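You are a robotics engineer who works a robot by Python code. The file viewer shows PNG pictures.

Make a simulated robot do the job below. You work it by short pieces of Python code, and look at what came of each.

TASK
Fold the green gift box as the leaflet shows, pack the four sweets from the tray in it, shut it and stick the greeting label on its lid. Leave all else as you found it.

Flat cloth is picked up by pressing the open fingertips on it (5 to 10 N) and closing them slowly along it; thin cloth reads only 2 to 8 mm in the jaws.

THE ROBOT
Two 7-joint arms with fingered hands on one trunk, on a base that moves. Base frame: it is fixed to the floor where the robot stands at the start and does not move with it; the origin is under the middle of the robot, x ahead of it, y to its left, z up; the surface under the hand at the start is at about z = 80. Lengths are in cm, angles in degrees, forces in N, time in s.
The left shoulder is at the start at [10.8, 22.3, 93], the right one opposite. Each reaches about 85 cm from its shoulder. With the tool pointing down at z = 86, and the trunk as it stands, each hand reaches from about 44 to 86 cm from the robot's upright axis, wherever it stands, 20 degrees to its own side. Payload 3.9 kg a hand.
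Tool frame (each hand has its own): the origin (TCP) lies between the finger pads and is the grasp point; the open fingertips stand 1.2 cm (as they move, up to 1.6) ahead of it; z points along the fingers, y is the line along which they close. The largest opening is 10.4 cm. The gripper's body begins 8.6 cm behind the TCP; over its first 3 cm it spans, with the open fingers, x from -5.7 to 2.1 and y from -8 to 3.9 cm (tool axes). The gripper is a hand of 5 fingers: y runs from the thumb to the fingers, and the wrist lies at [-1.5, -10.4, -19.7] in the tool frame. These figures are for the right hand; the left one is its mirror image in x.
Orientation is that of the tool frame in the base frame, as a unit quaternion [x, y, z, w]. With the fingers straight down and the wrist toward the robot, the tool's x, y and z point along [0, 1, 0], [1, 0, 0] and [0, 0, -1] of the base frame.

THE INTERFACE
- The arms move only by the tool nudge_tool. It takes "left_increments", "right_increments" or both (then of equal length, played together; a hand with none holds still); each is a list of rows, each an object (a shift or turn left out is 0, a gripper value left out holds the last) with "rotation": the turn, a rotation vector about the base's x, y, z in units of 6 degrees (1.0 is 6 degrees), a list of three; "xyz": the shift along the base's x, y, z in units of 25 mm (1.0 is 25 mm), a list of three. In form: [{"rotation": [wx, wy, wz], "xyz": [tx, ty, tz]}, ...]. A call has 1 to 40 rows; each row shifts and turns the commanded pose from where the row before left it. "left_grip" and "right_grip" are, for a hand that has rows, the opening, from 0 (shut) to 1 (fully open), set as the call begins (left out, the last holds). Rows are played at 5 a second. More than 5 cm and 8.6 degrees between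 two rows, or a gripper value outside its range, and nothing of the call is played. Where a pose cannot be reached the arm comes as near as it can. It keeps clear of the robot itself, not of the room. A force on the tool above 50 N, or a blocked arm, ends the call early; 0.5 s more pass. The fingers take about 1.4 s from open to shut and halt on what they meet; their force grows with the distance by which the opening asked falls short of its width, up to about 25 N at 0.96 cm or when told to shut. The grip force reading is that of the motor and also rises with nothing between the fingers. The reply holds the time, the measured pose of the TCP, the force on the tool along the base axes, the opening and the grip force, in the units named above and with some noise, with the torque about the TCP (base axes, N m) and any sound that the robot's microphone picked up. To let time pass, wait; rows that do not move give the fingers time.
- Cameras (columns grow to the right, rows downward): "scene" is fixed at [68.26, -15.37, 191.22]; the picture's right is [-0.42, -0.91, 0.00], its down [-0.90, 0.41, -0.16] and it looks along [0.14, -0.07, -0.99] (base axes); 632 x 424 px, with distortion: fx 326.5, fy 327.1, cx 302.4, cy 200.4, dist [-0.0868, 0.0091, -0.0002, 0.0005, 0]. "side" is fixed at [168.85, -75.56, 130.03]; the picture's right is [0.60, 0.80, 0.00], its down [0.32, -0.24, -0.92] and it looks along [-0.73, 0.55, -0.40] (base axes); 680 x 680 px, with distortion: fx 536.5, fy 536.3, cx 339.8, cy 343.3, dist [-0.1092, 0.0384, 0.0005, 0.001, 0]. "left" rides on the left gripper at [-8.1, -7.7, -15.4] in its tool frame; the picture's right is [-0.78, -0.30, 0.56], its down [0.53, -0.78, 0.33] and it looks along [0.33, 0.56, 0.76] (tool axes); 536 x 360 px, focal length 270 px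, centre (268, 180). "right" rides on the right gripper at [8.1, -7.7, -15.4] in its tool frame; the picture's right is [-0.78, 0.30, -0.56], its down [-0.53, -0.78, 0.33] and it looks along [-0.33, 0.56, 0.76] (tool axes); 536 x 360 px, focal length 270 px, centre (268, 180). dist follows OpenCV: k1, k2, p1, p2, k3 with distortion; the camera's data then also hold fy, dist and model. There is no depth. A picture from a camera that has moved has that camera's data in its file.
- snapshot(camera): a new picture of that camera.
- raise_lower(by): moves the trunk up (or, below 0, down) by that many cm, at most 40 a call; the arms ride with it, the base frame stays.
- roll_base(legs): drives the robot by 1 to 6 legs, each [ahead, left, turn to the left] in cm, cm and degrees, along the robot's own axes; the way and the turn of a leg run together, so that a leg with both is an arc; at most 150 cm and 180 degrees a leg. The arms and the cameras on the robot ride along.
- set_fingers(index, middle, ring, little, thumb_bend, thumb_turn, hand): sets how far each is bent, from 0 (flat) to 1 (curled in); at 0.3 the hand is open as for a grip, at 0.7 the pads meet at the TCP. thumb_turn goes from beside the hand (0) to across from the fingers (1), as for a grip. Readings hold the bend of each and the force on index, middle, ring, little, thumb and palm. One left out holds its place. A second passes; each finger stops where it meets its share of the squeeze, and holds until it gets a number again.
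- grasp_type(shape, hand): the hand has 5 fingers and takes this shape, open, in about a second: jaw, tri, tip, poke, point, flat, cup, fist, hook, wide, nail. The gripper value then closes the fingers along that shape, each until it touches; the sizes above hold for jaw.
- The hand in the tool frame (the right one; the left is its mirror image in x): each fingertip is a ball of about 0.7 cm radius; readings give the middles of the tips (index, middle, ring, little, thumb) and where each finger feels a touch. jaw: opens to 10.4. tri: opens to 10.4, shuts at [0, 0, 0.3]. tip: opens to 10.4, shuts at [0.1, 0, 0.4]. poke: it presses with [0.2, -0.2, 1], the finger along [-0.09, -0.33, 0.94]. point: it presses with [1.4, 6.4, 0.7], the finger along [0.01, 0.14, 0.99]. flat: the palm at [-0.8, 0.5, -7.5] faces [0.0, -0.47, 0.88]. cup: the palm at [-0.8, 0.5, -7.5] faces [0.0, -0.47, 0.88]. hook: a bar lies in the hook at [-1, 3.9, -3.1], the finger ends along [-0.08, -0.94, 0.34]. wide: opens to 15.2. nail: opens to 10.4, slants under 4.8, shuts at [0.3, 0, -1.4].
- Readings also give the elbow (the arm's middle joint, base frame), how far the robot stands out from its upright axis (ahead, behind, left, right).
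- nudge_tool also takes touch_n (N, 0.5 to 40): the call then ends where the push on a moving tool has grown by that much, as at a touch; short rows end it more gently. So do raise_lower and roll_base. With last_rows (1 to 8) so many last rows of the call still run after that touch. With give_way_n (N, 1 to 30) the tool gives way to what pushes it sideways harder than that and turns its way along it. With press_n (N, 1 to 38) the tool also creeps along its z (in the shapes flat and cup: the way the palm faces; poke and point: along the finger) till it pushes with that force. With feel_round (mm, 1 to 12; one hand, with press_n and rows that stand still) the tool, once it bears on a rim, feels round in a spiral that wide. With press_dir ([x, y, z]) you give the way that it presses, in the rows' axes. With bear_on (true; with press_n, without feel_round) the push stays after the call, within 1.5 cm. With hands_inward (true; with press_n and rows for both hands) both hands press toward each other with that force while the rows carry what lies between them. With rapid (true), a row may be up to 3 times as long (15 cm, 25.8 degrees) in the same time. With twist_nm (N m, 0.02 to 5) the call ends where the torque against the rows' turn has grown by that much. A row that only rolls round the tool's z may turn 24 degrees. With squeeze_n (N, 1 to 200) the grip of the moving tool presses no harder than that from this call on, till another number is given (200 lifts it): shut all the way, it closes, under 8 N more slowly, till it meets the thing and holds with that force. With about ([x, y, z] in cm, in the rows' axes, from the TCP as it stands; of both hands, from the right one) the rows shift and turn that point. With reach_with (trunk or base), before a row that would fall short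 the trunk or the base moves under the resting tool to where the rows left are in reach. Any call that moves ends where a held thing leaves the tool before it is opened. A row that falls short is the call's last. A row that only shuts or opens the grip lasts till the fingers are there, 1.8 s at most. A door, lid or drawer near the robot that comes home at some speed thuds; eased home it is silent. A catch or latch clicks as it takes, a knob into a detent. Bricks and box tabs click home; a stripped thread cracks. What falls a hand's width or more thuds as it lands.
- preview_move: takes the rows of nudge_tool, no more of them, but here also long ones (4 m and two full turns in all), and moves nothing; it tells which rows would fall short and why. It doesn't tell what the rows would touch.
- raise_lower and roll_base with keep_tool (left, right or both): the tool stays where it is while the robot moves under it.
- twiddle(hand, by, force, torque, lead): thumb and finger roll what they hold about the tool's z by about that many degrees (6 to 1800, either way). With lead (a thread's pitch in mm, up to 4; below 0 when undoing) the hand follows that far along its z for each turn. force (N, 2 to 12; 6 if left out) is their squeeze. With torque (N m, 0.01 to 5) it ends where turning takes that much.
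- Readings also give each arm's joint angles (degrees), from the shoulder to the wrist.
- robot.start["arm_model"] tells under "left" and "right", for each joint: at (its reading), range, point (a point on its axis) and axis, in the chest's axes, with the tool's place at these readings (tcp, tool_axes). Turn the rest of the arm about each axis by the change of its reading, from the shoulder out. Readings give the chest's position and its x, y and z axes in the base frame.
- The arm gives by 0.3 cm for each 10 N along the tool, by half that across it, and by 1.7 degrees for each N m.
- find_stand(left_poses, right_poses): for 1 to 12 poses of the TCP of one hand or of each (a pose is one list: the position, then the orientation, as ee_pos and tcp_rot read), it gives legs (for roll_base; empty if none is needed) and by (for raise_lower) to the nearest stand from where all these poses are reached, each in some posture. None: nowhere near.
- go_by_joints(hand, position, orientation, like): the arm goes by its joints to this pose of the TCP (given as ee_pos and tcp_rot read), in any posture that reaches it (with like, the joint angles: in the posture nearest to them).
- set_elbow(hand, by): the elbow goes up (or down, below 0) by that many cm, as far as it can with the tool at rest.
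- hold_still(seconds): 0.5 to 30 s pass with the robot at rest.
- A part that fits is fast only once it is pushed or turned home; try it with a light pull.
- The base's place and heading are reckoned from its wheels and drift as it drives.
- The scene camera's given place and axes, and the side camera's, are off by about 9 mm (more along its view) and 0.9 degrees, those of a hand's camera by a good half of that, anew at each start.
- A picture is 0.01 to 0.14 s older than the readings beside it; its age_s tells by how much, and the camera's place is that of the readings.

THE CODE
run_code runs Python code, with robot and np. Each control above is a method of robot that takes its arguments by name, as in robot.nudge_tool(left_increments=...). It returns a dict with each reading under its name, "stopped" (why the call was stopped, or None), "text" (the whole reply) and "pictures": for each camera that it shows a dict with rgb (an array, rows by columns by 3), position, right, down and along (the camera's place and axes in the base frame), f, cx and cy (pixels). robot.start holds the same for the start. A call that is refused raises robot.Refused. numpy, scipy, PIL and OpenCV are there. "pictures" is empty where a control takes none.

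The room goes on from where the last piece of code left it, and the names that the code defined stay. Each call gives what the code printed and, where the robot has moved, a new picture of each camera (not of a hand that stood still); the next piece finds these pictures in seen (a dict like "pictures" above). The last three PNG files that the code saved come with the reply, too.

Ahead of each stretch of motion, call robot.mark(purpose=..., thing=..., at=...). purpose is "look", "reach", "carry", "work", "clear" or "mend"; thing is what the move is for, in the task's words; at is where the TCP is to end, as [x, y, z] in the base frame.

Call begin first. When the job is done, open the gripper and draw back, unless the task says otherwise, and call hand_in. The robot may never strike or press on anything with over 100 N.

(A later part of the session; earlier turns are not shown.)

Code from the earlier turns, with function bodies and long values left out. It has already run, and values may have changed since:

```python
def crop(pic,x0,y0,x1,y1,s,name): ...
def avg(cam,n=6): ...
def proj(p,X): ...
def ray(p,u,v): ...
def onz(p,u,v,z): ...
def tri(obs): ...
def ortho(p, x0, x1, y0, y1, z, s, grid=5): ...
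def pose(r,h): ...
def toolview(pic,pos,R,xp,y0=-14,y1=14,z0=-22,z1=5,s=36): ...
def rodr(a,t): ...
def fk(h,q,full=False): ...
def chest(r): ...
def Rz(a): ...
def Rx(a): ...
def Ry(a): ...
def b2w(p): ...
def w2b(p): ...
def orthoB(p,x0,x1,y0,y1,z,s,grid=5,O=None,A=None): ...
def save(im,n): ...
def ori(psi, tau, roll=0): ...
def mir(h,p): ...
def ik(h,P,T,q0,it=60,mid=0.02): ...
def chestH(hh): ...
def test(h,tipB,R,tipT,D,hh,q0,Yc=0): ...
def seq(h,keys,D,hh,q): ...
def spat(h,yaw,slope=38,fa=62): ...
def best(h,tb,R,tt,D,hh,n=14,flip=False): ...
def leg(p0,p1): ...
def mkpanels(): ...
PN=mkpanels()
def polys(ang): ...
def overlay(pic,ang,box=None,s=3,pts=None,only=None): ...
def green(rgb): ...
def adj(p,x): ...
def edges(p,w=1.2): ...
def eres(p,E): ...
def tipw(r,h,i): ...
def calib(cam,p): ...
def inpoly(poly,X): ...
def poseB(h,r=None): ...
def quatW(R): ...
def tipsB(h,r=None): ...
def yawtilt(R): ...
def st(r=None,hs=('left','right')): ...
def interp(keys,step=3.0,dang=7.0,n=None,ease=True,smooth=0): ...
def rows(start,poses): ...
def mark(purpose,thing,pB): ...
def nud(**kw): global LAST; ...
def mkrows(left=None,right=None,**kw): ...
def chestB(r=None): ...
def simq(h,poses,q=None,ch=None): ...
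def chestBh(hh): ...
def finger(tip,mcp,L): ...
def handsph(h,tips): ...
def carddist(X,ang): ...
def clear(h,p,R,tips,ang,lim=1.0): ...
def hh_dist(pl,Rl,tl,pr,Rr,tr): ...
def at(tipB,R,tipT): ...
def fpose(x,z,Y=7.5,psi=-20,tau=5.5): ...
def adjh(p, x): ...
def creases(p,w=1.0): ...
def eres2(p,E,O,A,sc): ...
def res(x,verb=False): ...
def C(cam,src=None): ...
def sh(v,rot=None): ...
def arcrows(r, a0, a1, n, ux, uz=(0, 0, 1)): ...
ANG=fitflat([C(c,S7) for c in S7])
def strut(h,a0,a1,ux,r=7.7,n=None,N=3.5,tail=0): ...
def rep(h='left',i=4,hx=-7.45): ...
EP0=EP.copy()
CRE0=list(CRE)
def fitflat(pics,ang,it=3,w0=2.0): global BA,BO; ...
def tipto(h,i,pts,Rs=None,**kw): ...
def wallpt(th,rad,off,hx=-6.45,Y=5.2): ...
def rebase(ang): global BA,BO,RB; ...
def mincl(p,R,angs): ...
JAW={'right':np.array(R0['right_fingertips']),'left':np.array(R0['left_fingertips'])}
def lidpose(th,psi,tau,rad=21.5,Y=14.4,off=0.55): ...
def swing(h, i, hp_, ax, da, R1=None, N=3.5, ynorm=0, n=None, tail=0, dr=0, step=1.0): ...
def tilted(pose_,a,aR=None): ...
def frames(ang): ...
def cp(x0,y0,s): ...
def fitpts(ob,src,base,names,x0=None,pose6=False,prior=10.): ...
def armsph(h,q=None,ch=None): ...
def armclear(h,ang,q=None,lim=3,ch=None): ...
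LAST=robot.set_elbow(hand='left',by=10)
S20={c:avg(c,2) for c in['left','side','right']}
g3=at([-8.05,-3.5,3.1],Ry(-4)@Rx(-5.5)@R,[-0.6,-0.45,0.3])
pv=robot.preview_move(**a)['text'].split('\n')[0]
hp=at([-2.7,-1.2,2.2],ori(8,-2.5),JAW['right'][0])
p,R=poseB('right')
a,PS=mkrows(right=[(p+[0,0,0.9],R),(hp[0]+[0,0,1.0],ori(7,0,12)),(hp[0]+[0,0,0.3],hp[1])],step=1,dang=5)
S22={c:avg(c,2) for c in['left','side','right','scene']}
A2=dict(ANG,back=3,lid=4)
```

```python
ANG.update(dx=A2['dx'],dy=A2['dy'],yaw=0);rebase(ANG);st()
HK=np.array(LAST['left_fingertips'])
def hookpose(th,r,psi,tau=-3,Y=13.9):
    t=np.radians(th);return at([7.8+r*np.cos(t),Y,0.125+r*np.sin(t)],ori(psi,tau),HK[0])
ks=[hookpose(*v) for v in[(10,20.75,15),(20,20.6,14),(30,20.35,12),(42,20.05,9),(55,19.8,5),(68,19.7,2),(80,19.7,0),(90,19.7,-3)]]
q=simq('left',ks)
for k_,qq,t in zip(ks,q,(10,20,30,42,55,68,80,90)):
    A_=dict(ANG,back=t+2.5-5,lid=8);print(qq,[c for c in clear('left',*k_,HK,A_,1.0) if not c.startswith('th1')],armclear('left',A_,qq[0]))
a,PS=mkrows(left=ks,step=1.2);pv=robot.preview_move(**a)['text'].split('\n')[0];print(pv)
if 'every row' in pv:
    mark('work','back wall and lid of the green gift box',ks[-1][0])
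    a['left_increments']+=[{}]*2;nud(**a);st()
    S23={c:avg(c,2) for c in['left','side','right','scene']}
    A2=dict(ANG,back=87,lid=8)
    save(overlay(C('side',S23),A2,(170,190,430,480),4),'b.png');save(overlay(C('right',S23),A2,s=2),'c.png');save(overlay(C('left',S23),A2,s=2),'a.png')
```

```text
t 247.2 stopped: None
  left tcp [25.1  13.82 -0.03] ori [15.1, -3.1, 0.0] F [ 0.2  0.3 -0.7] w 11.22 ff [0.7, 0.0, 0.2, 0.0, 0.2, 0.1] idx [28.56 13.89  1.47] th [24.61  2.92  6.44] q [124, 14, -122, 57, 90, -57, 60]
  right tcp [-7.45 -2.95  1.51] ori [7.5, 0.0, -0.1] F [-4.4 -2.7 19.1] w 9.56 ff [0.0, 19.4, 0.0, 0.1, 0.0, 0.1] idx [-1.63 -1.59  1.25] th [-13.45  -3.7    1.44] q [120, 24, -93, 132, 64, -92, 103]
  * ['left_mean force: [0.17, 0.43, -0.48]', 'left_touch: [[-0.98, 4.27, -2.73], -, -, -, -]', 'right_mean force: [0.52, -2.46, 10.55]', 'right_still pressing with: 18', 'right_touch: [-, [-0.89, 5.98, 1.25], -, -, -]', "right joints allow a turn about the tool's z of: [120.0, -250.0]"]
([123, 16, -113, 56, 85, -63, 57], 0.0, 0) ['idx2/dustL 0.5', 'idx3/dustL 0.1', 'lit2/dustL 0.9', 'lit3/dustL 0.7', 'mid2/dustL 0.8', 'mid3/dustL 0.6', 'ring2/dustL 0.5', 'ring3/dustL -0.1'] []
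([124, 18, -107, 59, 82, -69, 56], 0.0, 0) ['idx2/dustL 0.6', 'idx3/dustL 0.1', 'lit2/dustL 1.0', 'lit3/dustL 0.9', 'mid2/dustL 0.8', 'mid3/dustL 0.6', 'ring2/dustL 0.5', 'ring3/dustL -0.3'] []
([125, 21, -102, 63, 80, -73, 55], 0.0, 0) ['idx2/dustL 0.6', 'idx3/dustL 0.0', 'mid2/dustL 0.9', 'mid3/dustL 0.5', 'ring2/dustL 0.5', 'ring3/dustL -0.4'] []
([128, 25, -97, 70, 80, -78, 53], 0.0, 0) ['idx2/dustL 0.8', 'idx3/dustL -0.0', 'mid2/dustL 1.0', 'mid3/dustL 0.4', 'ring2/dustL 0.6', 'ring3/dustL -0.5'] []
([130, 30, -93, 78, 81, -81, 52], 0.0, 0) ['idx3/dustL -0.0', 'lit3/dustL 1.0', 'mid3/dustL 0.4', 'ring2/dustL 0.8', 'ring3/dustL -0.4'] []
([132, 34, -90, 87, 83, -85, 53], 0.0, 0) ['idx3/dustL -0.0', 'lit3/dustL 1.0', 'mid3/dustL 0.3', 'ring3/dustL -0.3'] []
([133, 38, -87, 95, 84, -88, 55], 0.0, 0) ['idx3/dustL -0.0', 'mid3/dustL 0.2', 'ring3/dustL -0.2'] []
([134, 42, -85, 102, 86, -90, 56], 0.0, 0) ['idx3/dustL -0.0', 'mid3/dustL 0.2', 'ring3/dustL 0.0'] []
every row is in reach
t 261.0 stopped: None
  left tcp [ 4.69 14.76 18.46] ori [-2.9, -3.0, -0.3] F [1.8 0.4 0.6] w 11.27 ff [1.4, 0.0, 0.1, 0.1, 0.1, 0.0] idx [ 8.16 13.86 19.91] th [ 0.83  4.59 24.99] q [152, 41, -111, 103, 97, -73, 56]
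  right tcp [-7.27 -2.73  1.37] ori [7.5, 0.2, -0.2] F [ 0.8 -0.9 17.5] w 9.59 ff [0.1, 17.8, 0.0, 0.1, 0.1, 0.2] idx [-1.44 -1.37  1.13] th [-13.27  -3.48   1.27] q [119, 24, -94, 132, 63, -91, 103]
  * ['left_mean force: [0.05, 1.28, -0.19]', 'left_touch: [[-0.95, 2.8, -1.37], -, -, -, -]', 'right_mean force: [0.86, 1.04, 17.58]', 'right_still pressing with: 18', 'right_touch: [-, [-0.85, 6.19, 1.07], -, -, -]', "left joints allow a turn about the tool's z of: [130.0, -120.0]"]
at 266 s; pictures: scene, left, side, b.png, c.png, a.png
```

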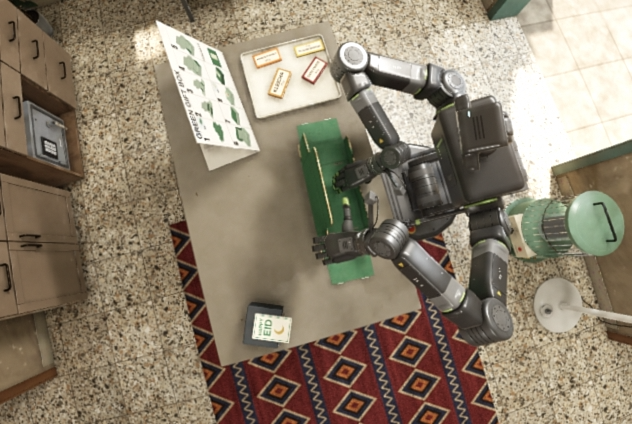

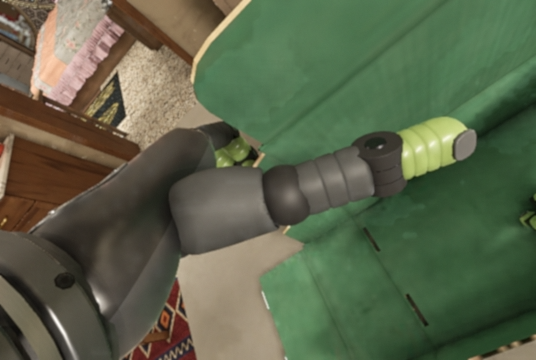

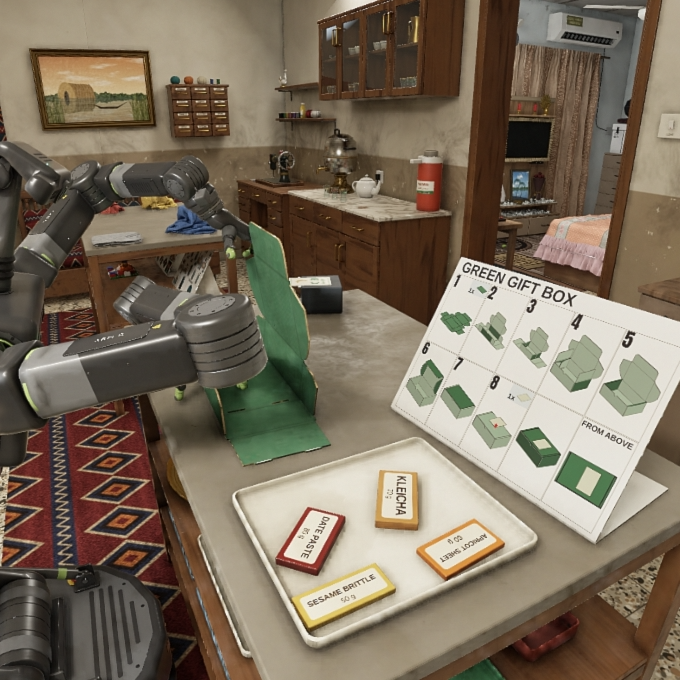

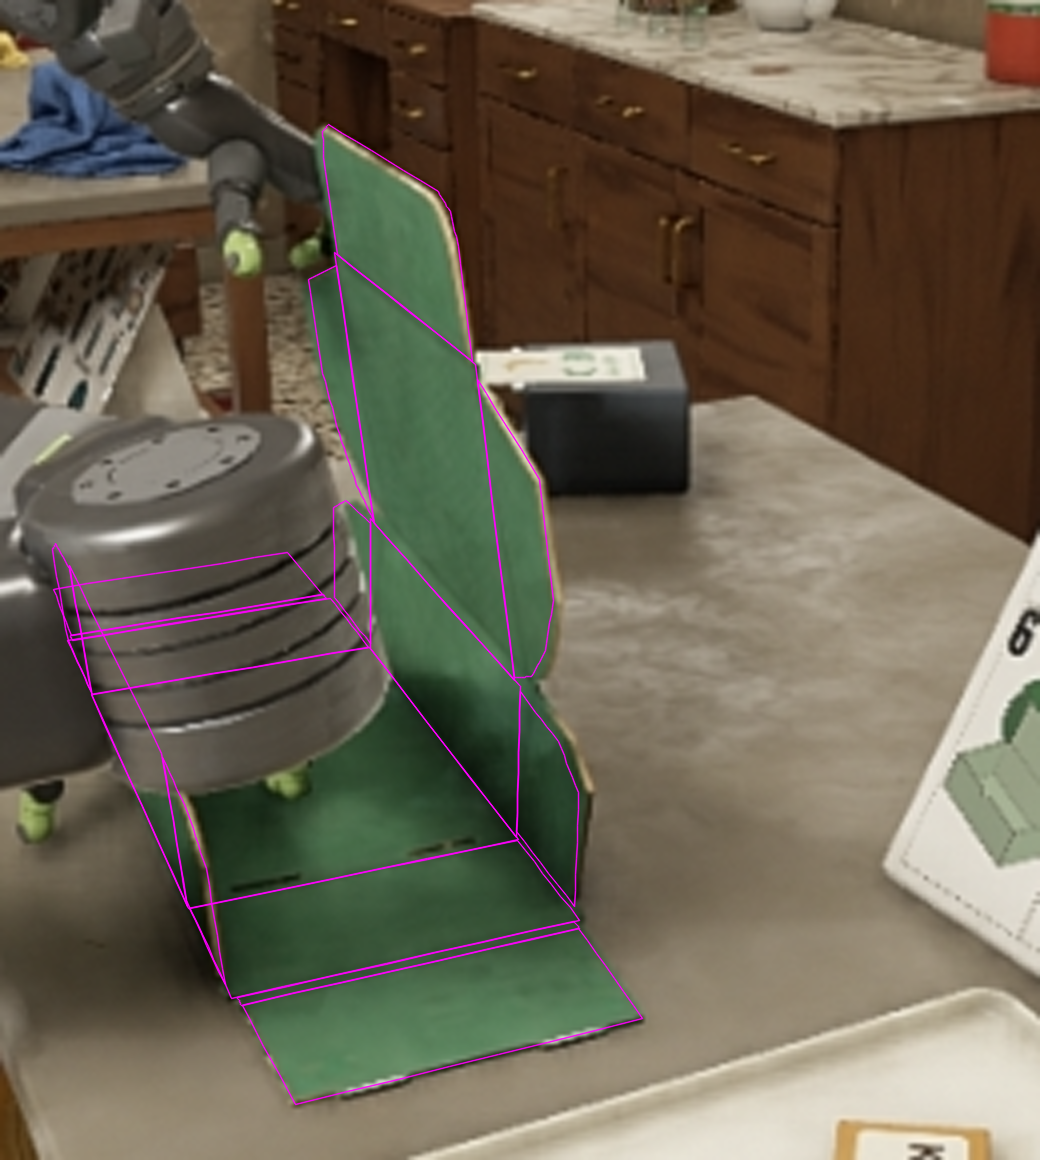

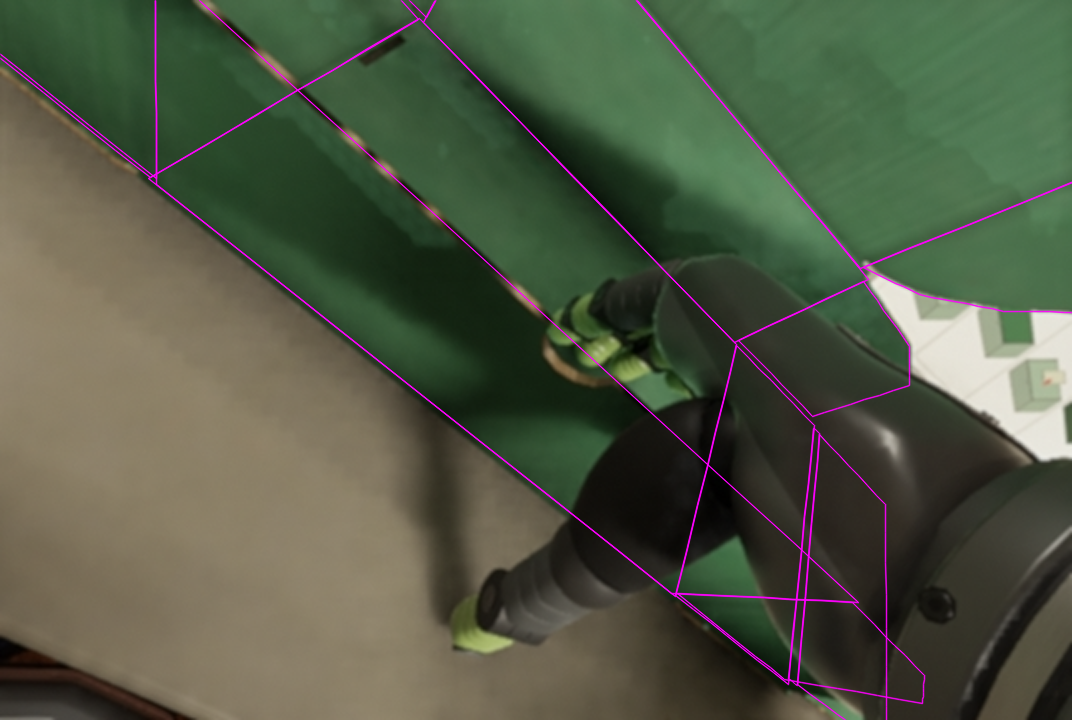

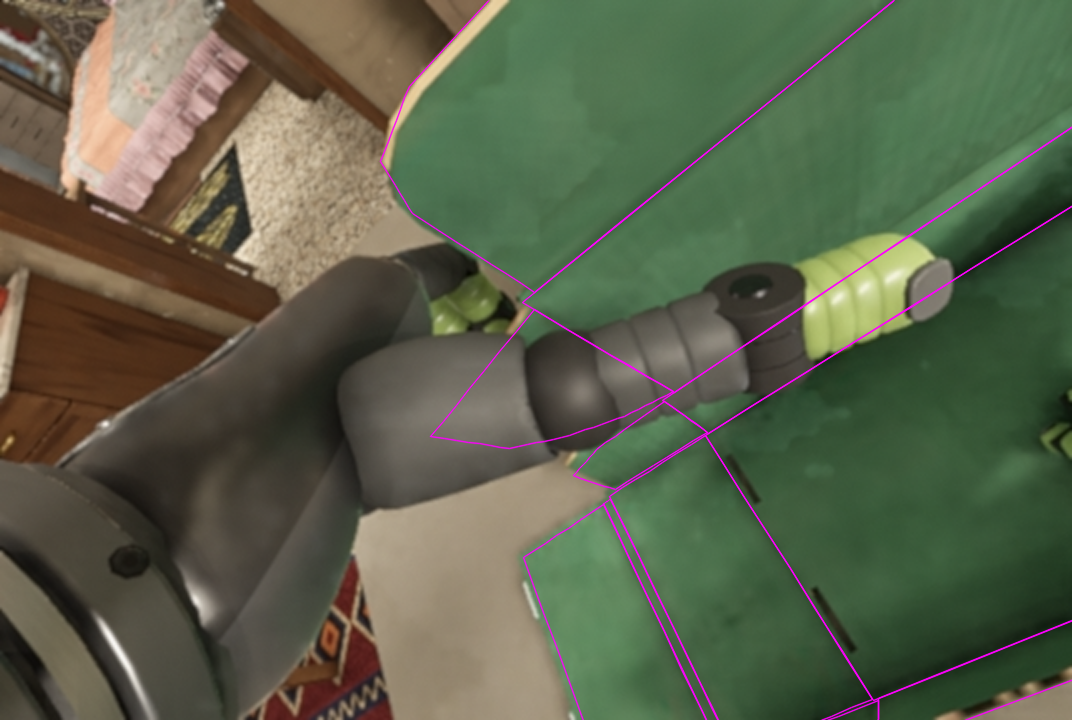

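```python
import inspect
st()
src={c:avg(c,4) for c in ['scene','side','left','right']}
a=dict(ANG,back=86,lid=9)
save(overlay(C('side',src),a,(120,150,560,560),2),'a.png')
save(overlay(C('scene',src),a,(180,60,480,330),3),'b.png')
save(np.vstack([overlay(C('left',src),a,None,1.5.__round__()),overlay(C('right',src),a,None,2)]),'c.png')
```

```text
t 261.0 stopped: None
  left tcp [ 4.69 14.76 18.46] ori [-2.9, -3.0, -0.3] F [1.8 0.4 0.6] w 11.27 ff [1.4, 0.0, 0.1, 0.1, 0.1, 0.0] idx [ 8.16 13.86 19.91] th [ 0.83  4.59 24.99] q [152, 41, -111, 103, 97, -73, 56]
  right tcp [-7.27 -2.73  1.37] ori [7.5, 0.2, -0.2] F [ 0.8 -0.9 17.5] w 9.59 ff [0.1, 17.8, 0.0, 0.1, 0.1, 0.2] idx [-1.44 -1.37  1.13] th [-13.27  -3.48   1.27] q [119, 24, -94, 132, 63, -91, 103]
  * ['left_mean force: [0.05, 1.28, -0.19]', 'left_touch: [[-0.95, 2.8, -1.37], -, -, -, -]', 'right_mean force: [0.86, 1.04, 17.58]', 'right_still pressing with: 18', 'right_touch: [-, [-0.85, 6.19, 1.07], -, -, -]', "left joints allow a turn about the tool's z of: [130.0, -120.0]"]
at 276 s; pictures: a.png, b.png, c.png
```

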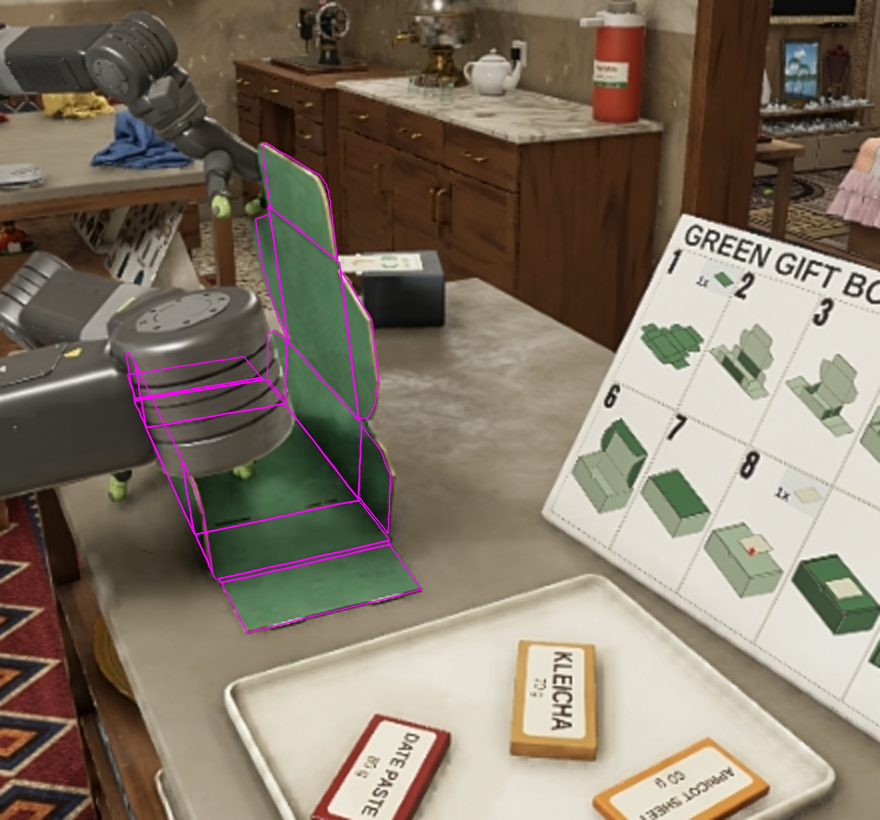

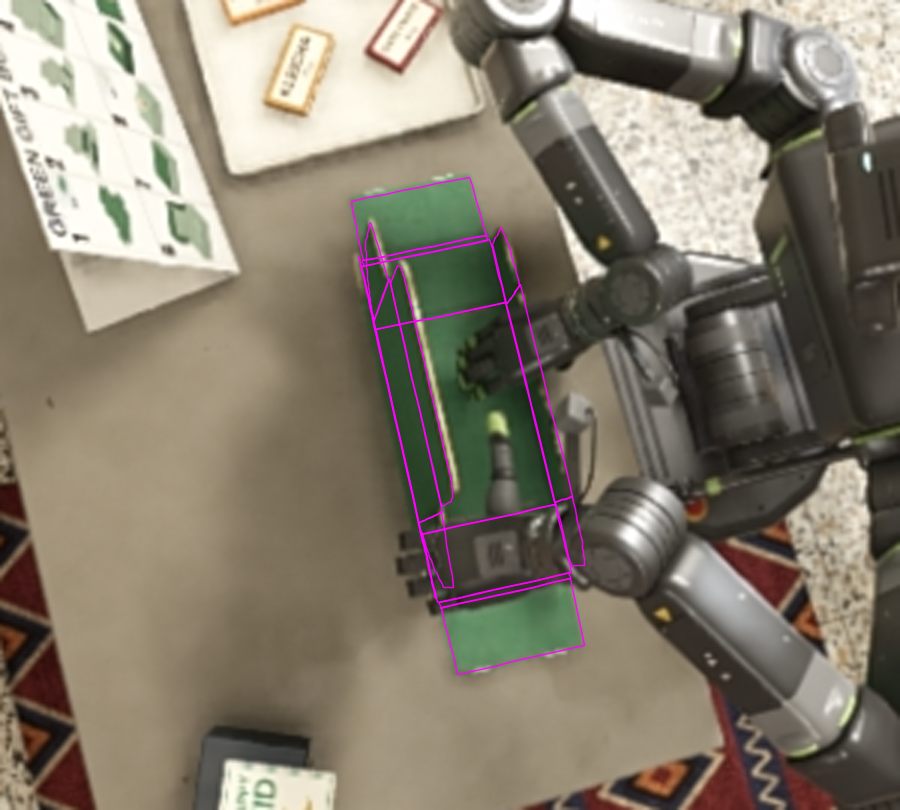

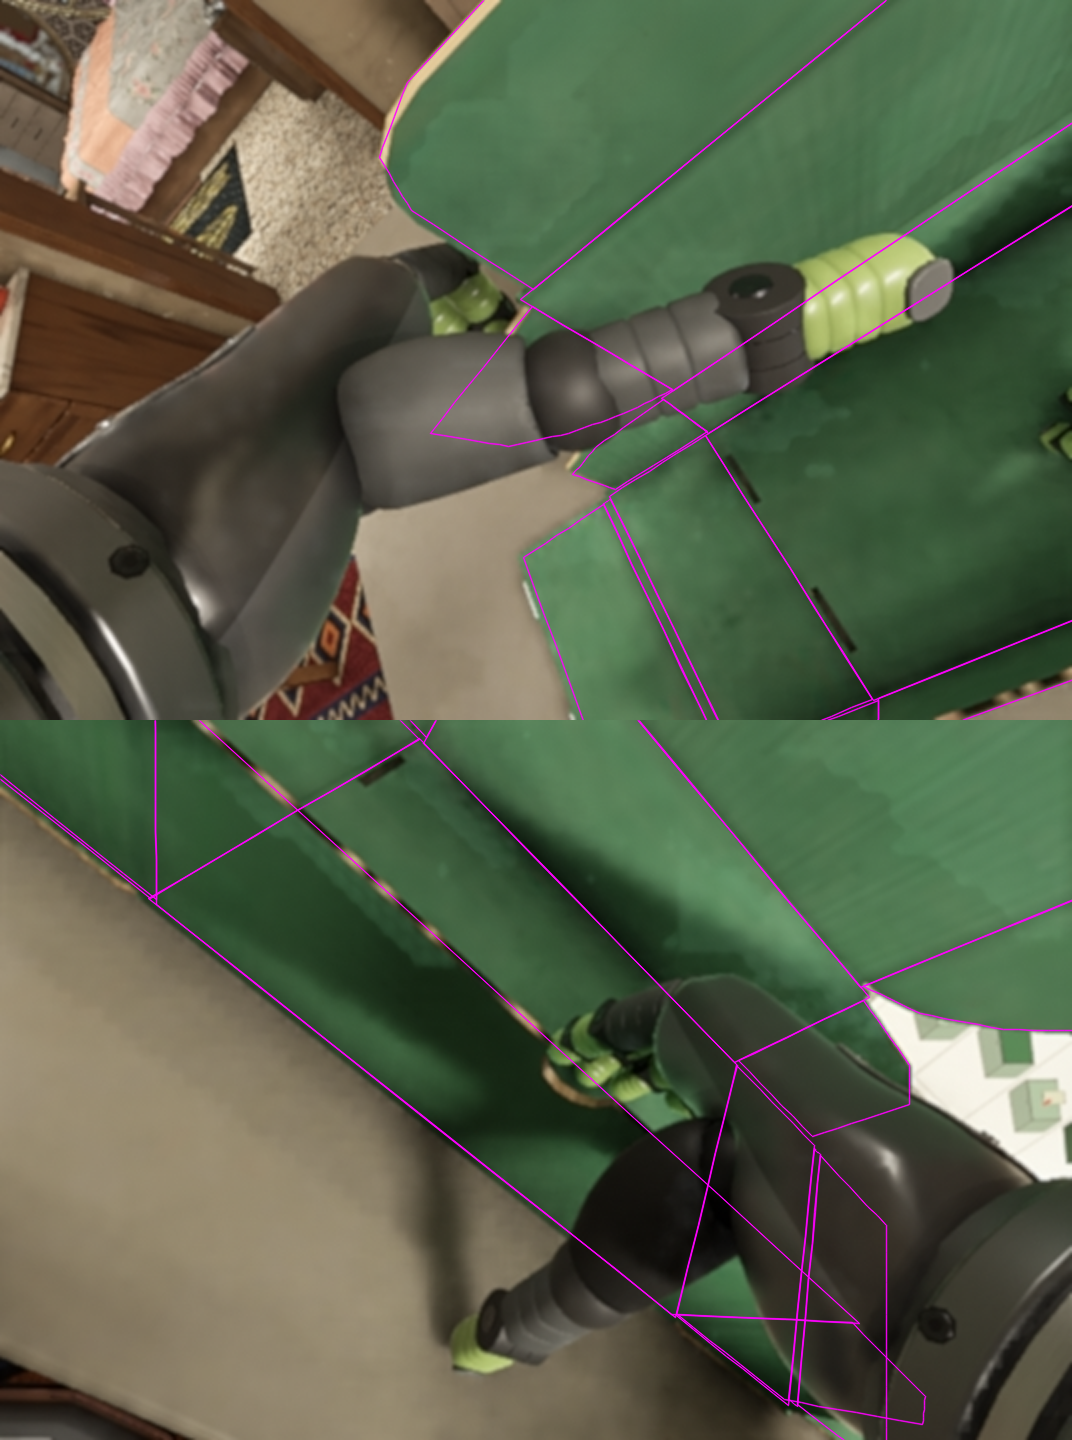

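```python
HK2=np.array(HK).copy();HK2[4]=[0,-6,0.2]
ths=[95,102,109,116,122,126,130]
PS=[hookpose(t,19.7,-3-7*min(1,(t-88)/30)) for t in ths]
for t,(p,R),q in zip(ths,PS,simq('left',PS)):
    a=dict(ANG,back=t-3.5,lid=9.5)
    print(t,np.round(p,1),q,clear('left',p,R,HK2,a,0.5),'| R:',clear('right',*poseB('right'),np.array(LAST['right_fingertips']),a,0.5),armclear('right',a),armclear('left',a,q[0]))
```

```text
95 [ 2.8 15.  18.2] ([147, 44, -101, 106, 94, -79, 56], 0.0, 0) ['idx3/dustL -0.1', 'mid3/dustL 0.2', 'ring3/dustL 0.1'] | R: ['idx3/base 0.2', 'mid3/base 0.1', 'ring3/base 0.5', 'idx3/table 0.4', 'mid3/table 0.3'] [] []
102 [ 0.5 15.1 17.9] ([143, 47, -95, 111, 93, -83, 57], 0.0, 0) ['idx3/dustL -0.1', 'mid3/dustL 0.1', 'ring3/dustL 0.2'] | R: ['idx3/base 0.2', 'mid3/base 0.1', 'ring3/base 0.5', 'idx3/table 0.4', 'mid3/table 0.3'] [] []
109 [-1.8 15.2 17.2] ([140, 49, -90, 116, 92, -85, 59], 0.0, 0) ['idx3/dustL -0.1', 'mid3/dustL 0.1', 'ring3/dustL 0.3'] | R: ['idx3/base 0.2', 'mid3/base 0.1', 'ring3/base 0.5', 'idx3/table 0.4', 'mid3/table 0.3'] [] []
116 [-4.  15.3 16.3] ([138, 52, -86, 121, 92, -87, 60], 0.0, 0) ['idx3/dustL -0.1', 'mid3/dustL 0.0', 'ring3/dustL 0.3'] | R: ['idx3/base 0.2', 'mid3/base 0.1', 'ring3/base 0.5', 'idx3/table 0.4', 'mid3/table 0.3'] [] []
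122 [-5.8 15.3 15.3] ([136, 53, -84, 125, 92, -88, 62], 0.0, 0) ['idx3/dustL -0.1', 'mid3/dustL -0.1', 'ring3/dustL 0.3'] | R: ['idx3/base 0.2', 'mid3/base 0.1', 'ring3/base 0.5', 'idx3/table 0.4', 'mid3/table 0.3'] ['fore/tuck 2.7'] []
126 [-6.9 15.3 14.6] ([135, 54, -82, 128, 92, -89, 64], 0.0, 0) ['idx3/dustL -0.1', 'mid3/dustL -0.1', 'ring3/dustL 0.3'] | R: ['idx3/base 0.2', 'mid3/base 0.1', 'ring3/base 0.5', 'idx3/table 0.4', 'mid3/table 0.3'] ['fore/tuck 0.9'] []
130 [-8.  15.3 13.7] ([133, 55, -81, 131, 91, -89, 66], 0.0, 0) ['idx3/dustL -0.1', 'mid3/dustL -0.2', 'ring3/dustL 0.2'] | R: ['idx3/base 0.2', 'mid3/base 0.1', 'ring3/base 0.5', 'wrist/tuck 0.4', 'wristj/tuck -0.7', 'idx3/table 0.4', 'mid3/table 0.3'] ['fore/tuck -0.8'] []
at 276 s; pictures: none, as the robot has not moved
```

```python
mark('work','back wall of the green gift box',PS[3][0])
LAST=robot.set_fingers(hand='left',thumb_turn=1.0)
PS=[hookpose(t,19.7,-3-7*min(1,(t-88)/30)) for t in [93,99,105,111,116,120]]
nud(left_increments=rows(poseB('left'),PS));st()
src={c:avg(c,4) for c in ['scene','side','left','right']}
a=dict(ANG,back=116.5,lid=9.5)
save(overlay(C('side',src),a,(120,150,420,500),3),'a.png')
save(overlay(C('scene',src),a,(260,90,440,310),4),'b.png')
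save(np.vstack([overlay(C('left',src),a,None,2),overlay(C('right',src),a,None,2)]),'c.png')
```

```text
t 279.7 stopped: None
  left tcp [-5.3  15.63 15.39] ori [-9.8, -2.6, 0.2] F [ 1.1 -0.7  0.4] w 8.03 ff [0.9, 0.0, 0.0, 0.0, 0.0, 0.0] idx [-1.97 14.32 16.86] th [-11.18  16.67  15.46] q [150, 54, -101, 126, 95, -78, 61]
  right tcp [-7.29 -2.73  1.37] ori [7.5, 0.4, -0.2] F [ 0.6 -1.5 18.2] w 9.59 ff [0.1, 17.9, 0.1, 0.0, 0.1, 0.1] idx [-1.47 -1.38  1.14] th [-13.3   -3.49   1.26] q [119, 24, -94, 132, 63, -91, 103]
  * ['left_touch: [[-1.28, 3.07, -0.83], -, -, -, -]', 'right_still pressing with: 18', 'right_touch: [-, [-0.91, 6.2, 1.19], -, -, -]', "left joints allow a turn about the tool's z of: [200.0, -140.0]"]
at 289 s; pictures: scene, left, side, a.png, b.png, c.png
```

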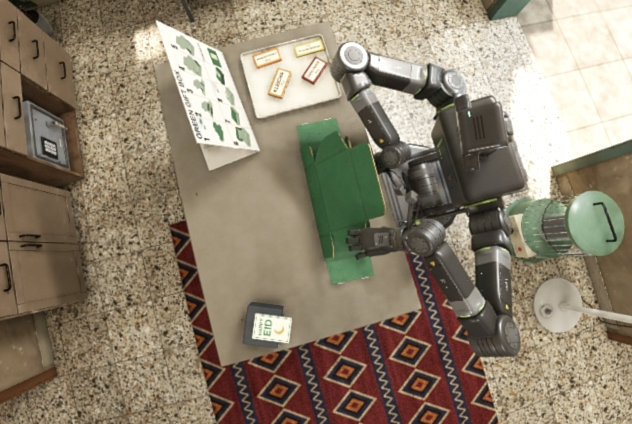

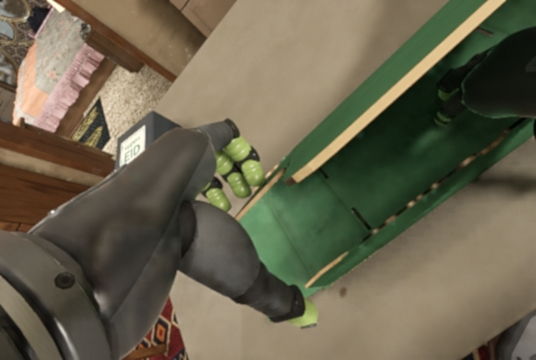

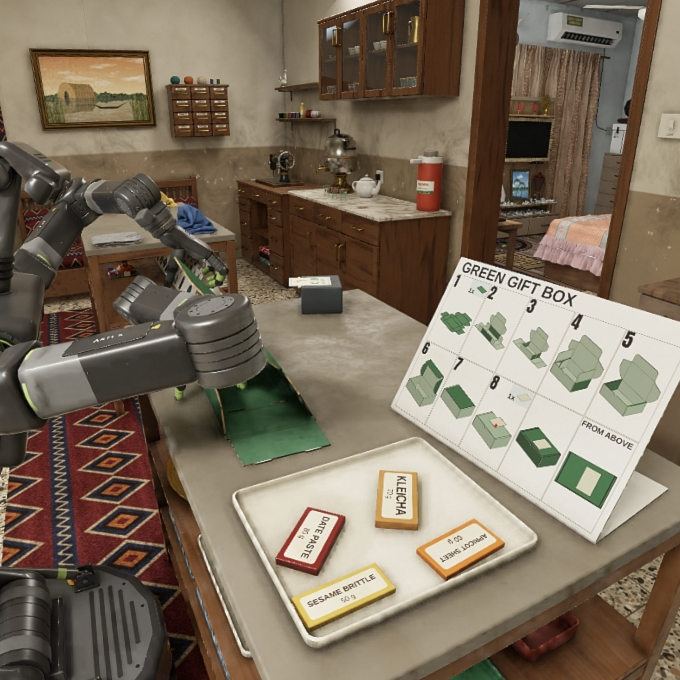

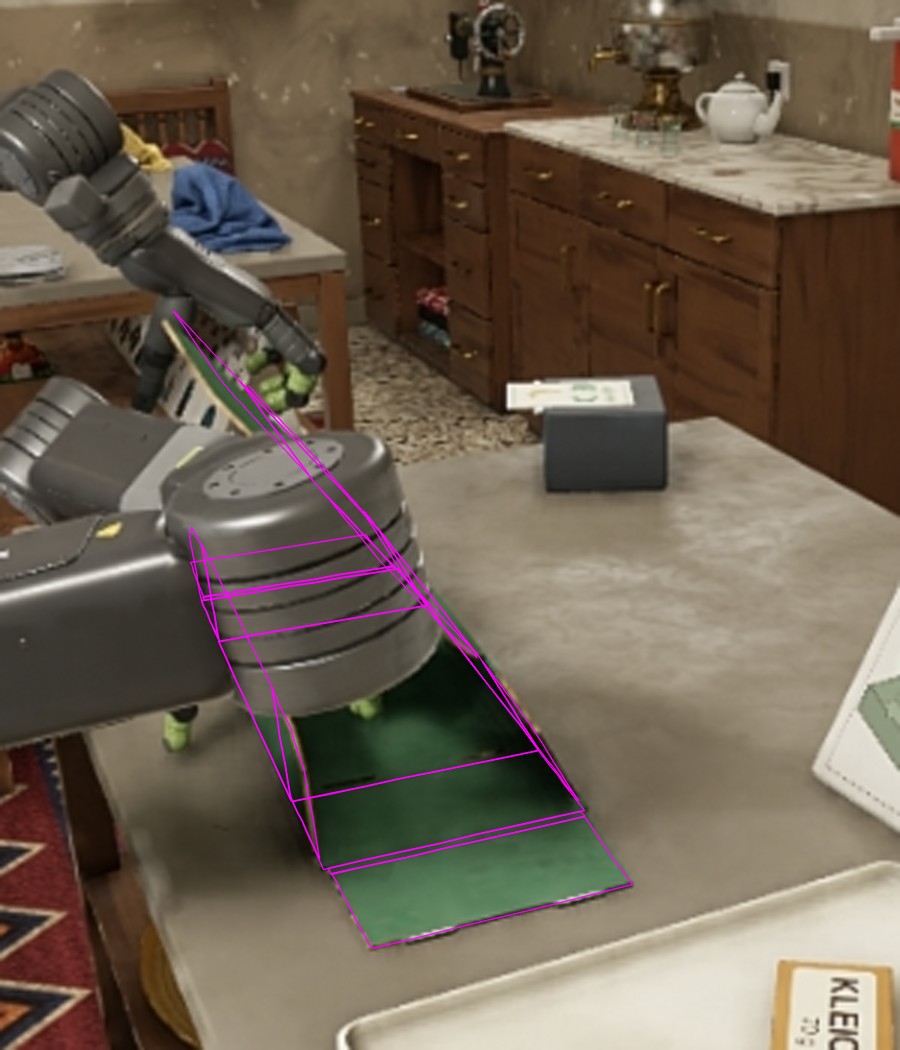

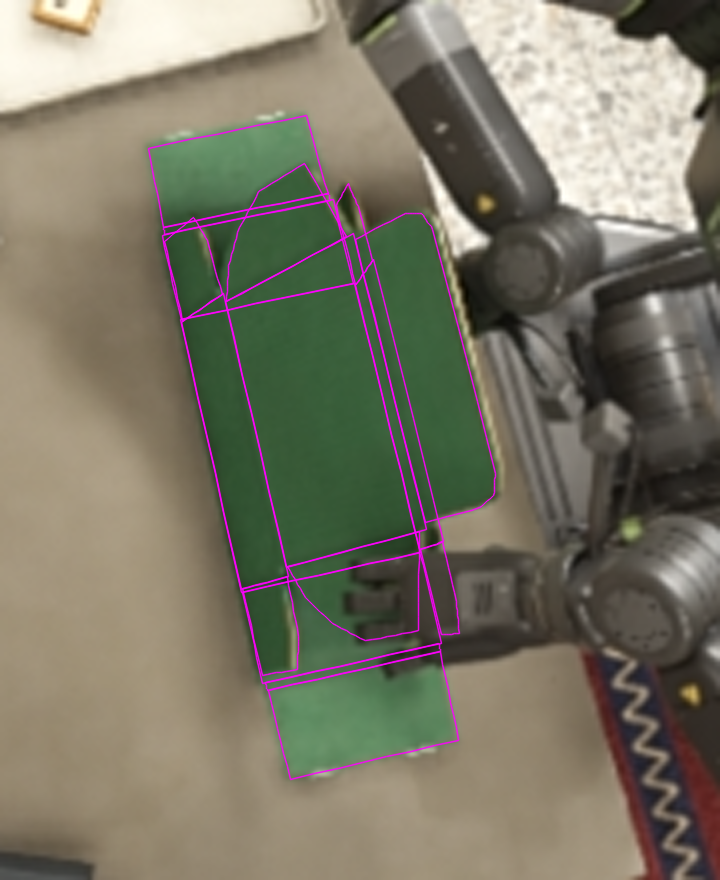

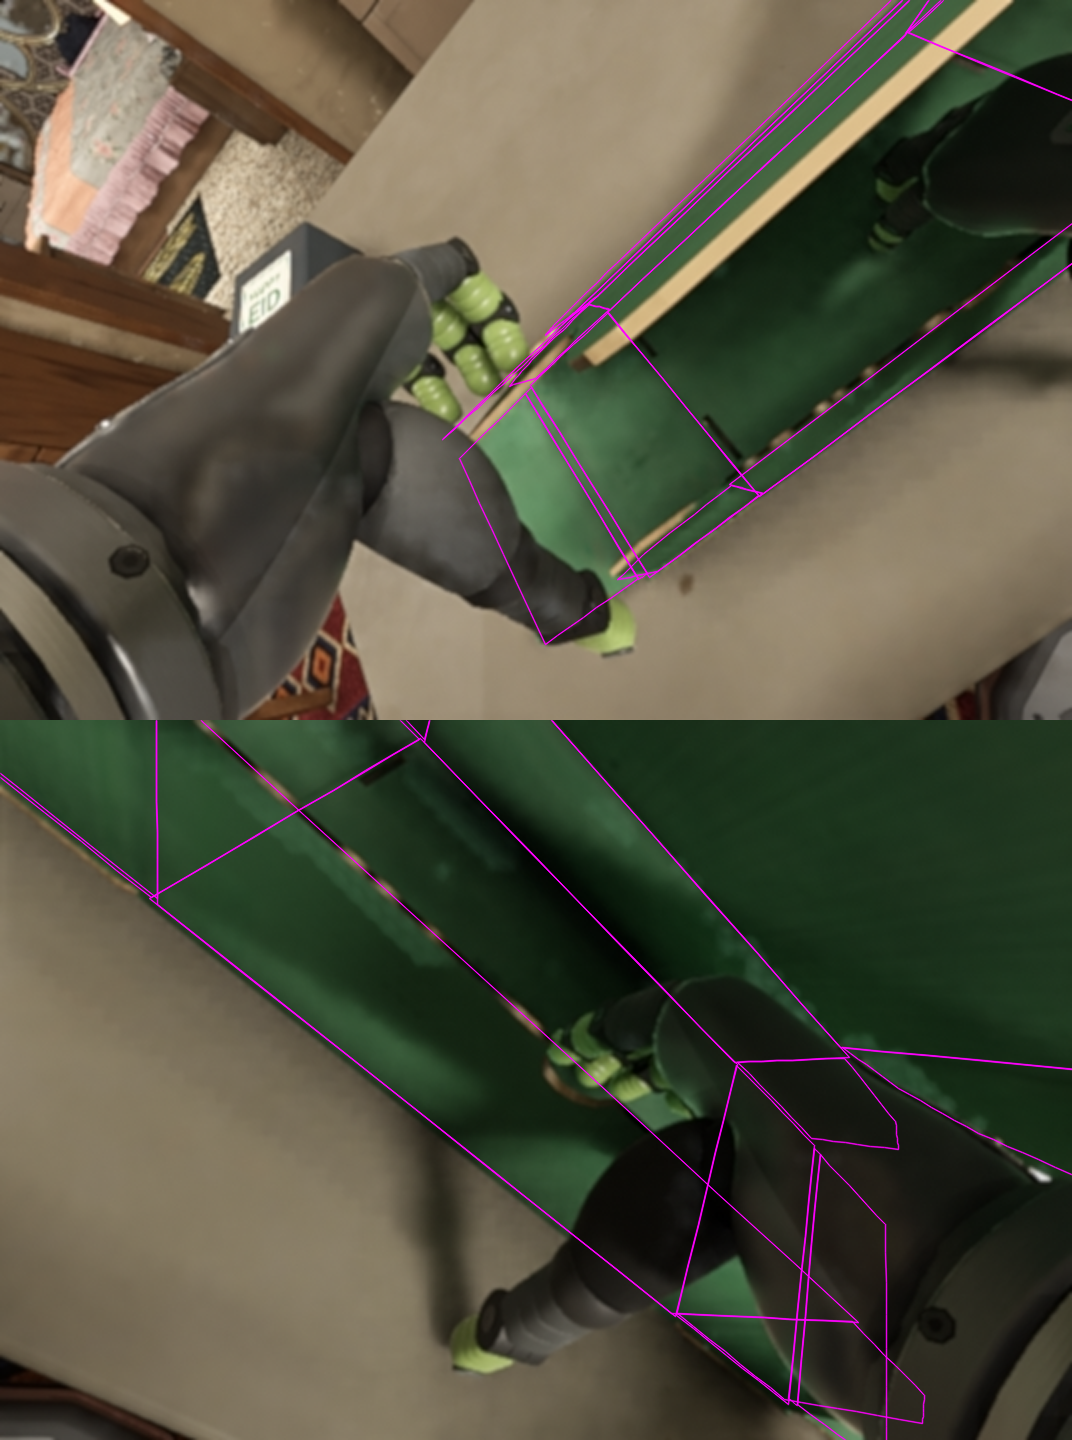

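```python
print({k:PN[k] for k in PN})
sc=C('scene',src)
ims=[]
for bk in [113,116.5]:
    a=dict(ANG,back=bk,lid=11+(116.5-bk)*1.5)
    ims.append(np.vstack([overlay(sc,a,(295,130,335,185),9),overlay(sc,a,(310,220,350,270),9)]))
ims.append(np.vstack([overlay(sc,None,(295,130,335,185),9),overlay(sc,None,(310,220,350,270),9)]))
save(np.hstack(ims),'a.png')
sd=C('side',src)
save(np.hstack([overlay(sd,dict(ANG,back=bk,lid=11+(116.5-bk)*1.5),(255,340,325,430),6) for bk in [113,116.5]]+[overlay(sd,None,(255,340,325,430),6)]),'b.png')
```

```text
{'base': (None, None, None, [(-7.8, -12.05), (7.8, -12.05), (7.8, 12.05), (-7.8, 12.05)]), 'back': ('base', (7.8, 0), (0, -1, 0), [(7.8, -11.8), (15.55, -11.8), (15.55, 11.8), (7.8, 11.8)]), 'front': ('base', (-7.8, 0), (0, 1, 0), [(-7.8, -11.8), (-15.5, -11.8), (-15.5, 11.8), (-7.8, 11.8)]), 'lid': ('back', (15.55, 0), (0, -1, 0), [(15.55, -11.05), (30.8, -11.05), (30.8, 11.05), (15.55, 11.05)]), 'tuck': ('lid', (30.8, 0), (0, -1, 0), [(30.8, -10.55), (35.9, -10.55), (37.3, -10), (37.9, -8.6), (37.9, 8.6), (37.3, 10), (35.9, 10.55), (30.8, 10.55)]), 'dustL': ('lid', (0, 11.05), (1, 0, 0), [(30.1, 11.05), (27.75, 17.85), (22.3, 17.85), (19.2, 16.1), (16.9, 13.7), (15.7, 11.05)]), 'ebL': ('back', (0, 11.8), (1, 0, 0), [(8.1, 11.8), (15.3, 11.8), (15.0, 16.6), (13.7, 19.15), (8.1, 19.15)]), 'efL': ('front', (0, 11.8), (1, 0, 0), [(-8.1, 11.8), (-15.3, 11.8), (-15.0, 16.6), (-13.7, 19.15), (-8.1, 19.15)]), 'sideL': ('base', (0, 12.05), (1, 0, 0), [(-7.75, 12.05), (7.75, 12.05), (7.75, 19.85), (-7.75, 19.85)]), 'spL': ('sideL', (0, 19.85), (1, 0, 0), [(-7.5, 19.85), (7.5, 19.85), (7.5, 20.5), (-7.5, 20.5)]), 'inL': ('spL', (0, 20.5), (1, 0, 0), [(-7.45, 20.5), (7.45, 20.5), (7.25, 28.0), (-7.25, 28.0)]), 'dustR': ('lid', (0, -11.05), (-1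, 0, 0), [(30.1, -11.05), (27.75, -17.85), (22.3, -17.85), (19.2, -16.1), (16.9, -13.7), (15.7, -11.05)]), 'ebR': ('back', (0, -11.8), (-1, 0, 0), [(8.1, -11.8), (15.3, -11.8), (15.0, -16.6), (13.7, -19.15), (8.1, -19.15)]), 'efR': ('front', (0, -11.8), (-1, 0, 0), [(-8.1, -11.8), (-15.3, -11.8), (-15.0, -16.6), (-13.7, -19.15), (-8.1, -19.15)]), 'sideR': ('base', (0, -12.05), (-1, 0, 0), [(-7.75, -12.05), (7.75, -12.05), (7.75, -19.85), (-7.75, -19.85)]), 'spR': ('sideR', (0, -19.85), (-1, 0, 0), [(-7.5, -19.85), (7.5, -19.85), (7.5, -20.5), (-7.5, -20.5)]), 'inR': ('spR', (0, -20.5), (-1, 0, 0), [(-7.45, -20.5), (7.45, -20.5), (7.25, -28.0), (-7.25, -28.0)])}
at 289 s; pictures: a.png, b.png
```

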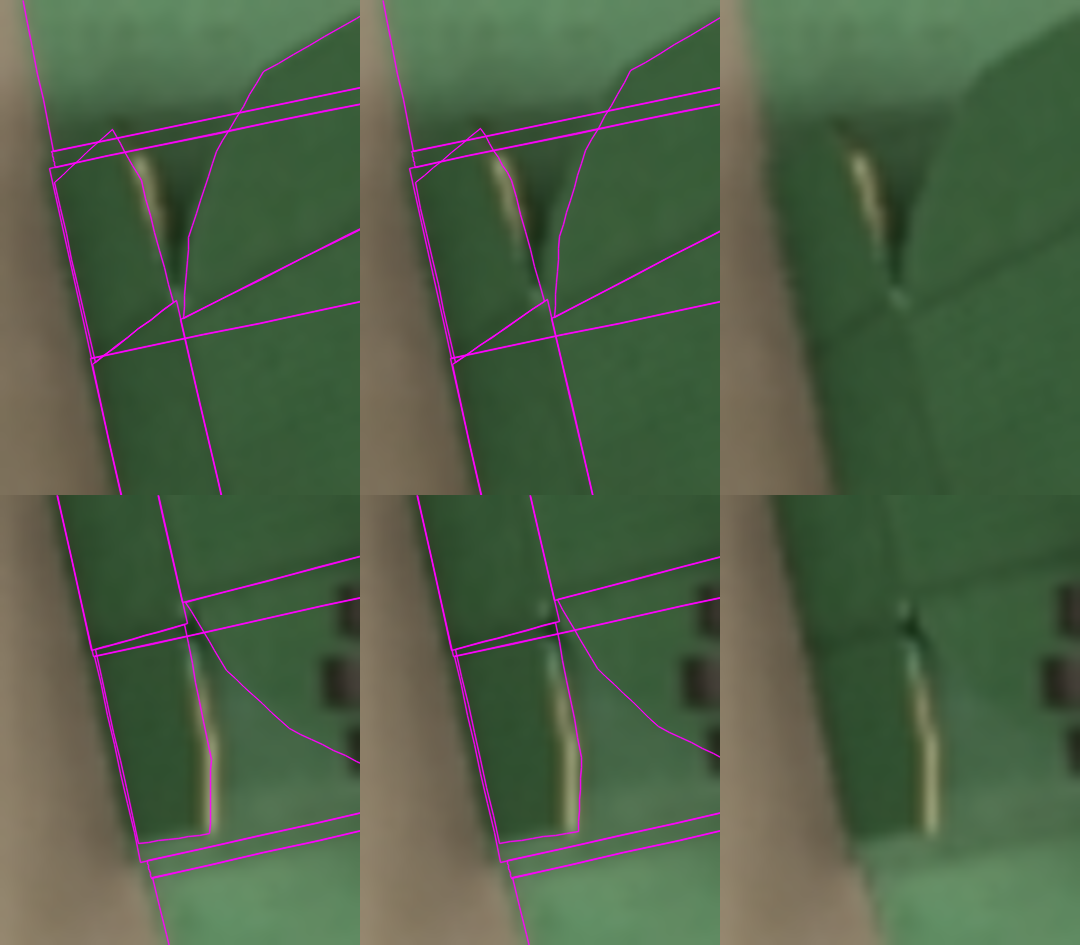

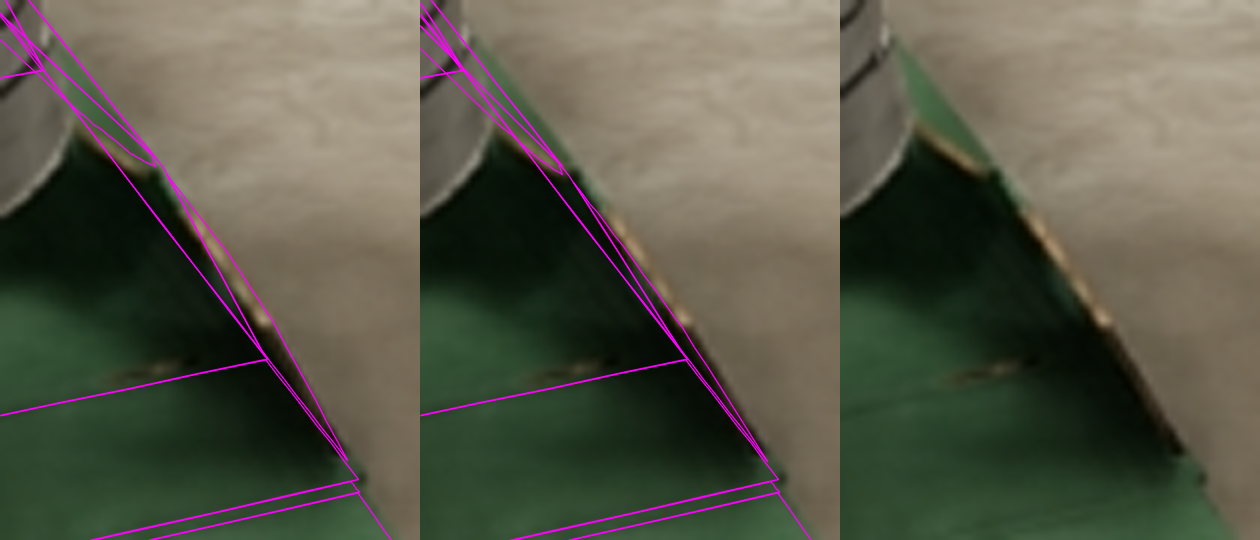

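```python
PS=[hookpose(t,19.5,-10) for t in [124,127,129.5]]
mark('work','back wall of the green gift box',PS[-1][0])
nud(left_increments=rows(poseB('left'),PS));st()
src={c:avg(c,4) for c in ['scene','side']}
sc=C('scene',src)
ims=[]
for bk in [120,123.5]:
    a=dict(ANG,back=bk,lid=13+(123.5-bk)*1.5)
    ims.append(np.vstack([overlay(sc,a,(295,130,335,185),9),overlay(sc,a,(310,220,350,270),9)]))
ims.append(np.vstack([overlay(sc,None,(295,130,335,185),9),overlay(sc,None,(310,220,350,270),9)]))
save(np.hstack(ims),'a.png')
sd=C('side',src)
save(np.hstack([overlay(sd,dict(ANG,back=bk,lid=13+(123.5-bk)*1.5),(255,340,325,430),6) for bk in [120,123.5]]+[overlay(sd,None,(255,340,325,430),6)]),'b.png')
```

```text
t 291.0 stopped: None
  left tcp [-7.58 15.16 13.87] ori [-9.7, -3.1, 0.3] F [ 2.  -1.5  1.9] w 8.14 ff [2.6, 0.0, 0.0, 0.0, 0.0, 0.0] idx [-4.24 13.84 15.31] th [-13.46  16.18  13.99] q [150, 55, -101, 131, 94, -78, 66]
  right tcp [-7.28 -2.74  1.34] ori [7.5, 0.2, -0.1] F [ 2.8 -1.4 16.1] w 9.56 ff [0.0, 16.0, 0.0, 0.1, 0.1, 0.0] idx [-1.46 -1.39  1.1 ] th [-13.29  -3.5    1.25] q [119, 24, -94, 132, 64, -91, 102]
  * ['left_touch: [[-1.2, 3.08, -0.9], -, -, -, -]', 'right_still pressing with: 18', 'right_touch: [-, [-0.87, 6.09, 1.13], -, -, -]', "left joints allow a turn about the tool's z of: [210.0, -140.0]"]
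at 296 s; pictures: scene, left, side, a.png, b.png
```

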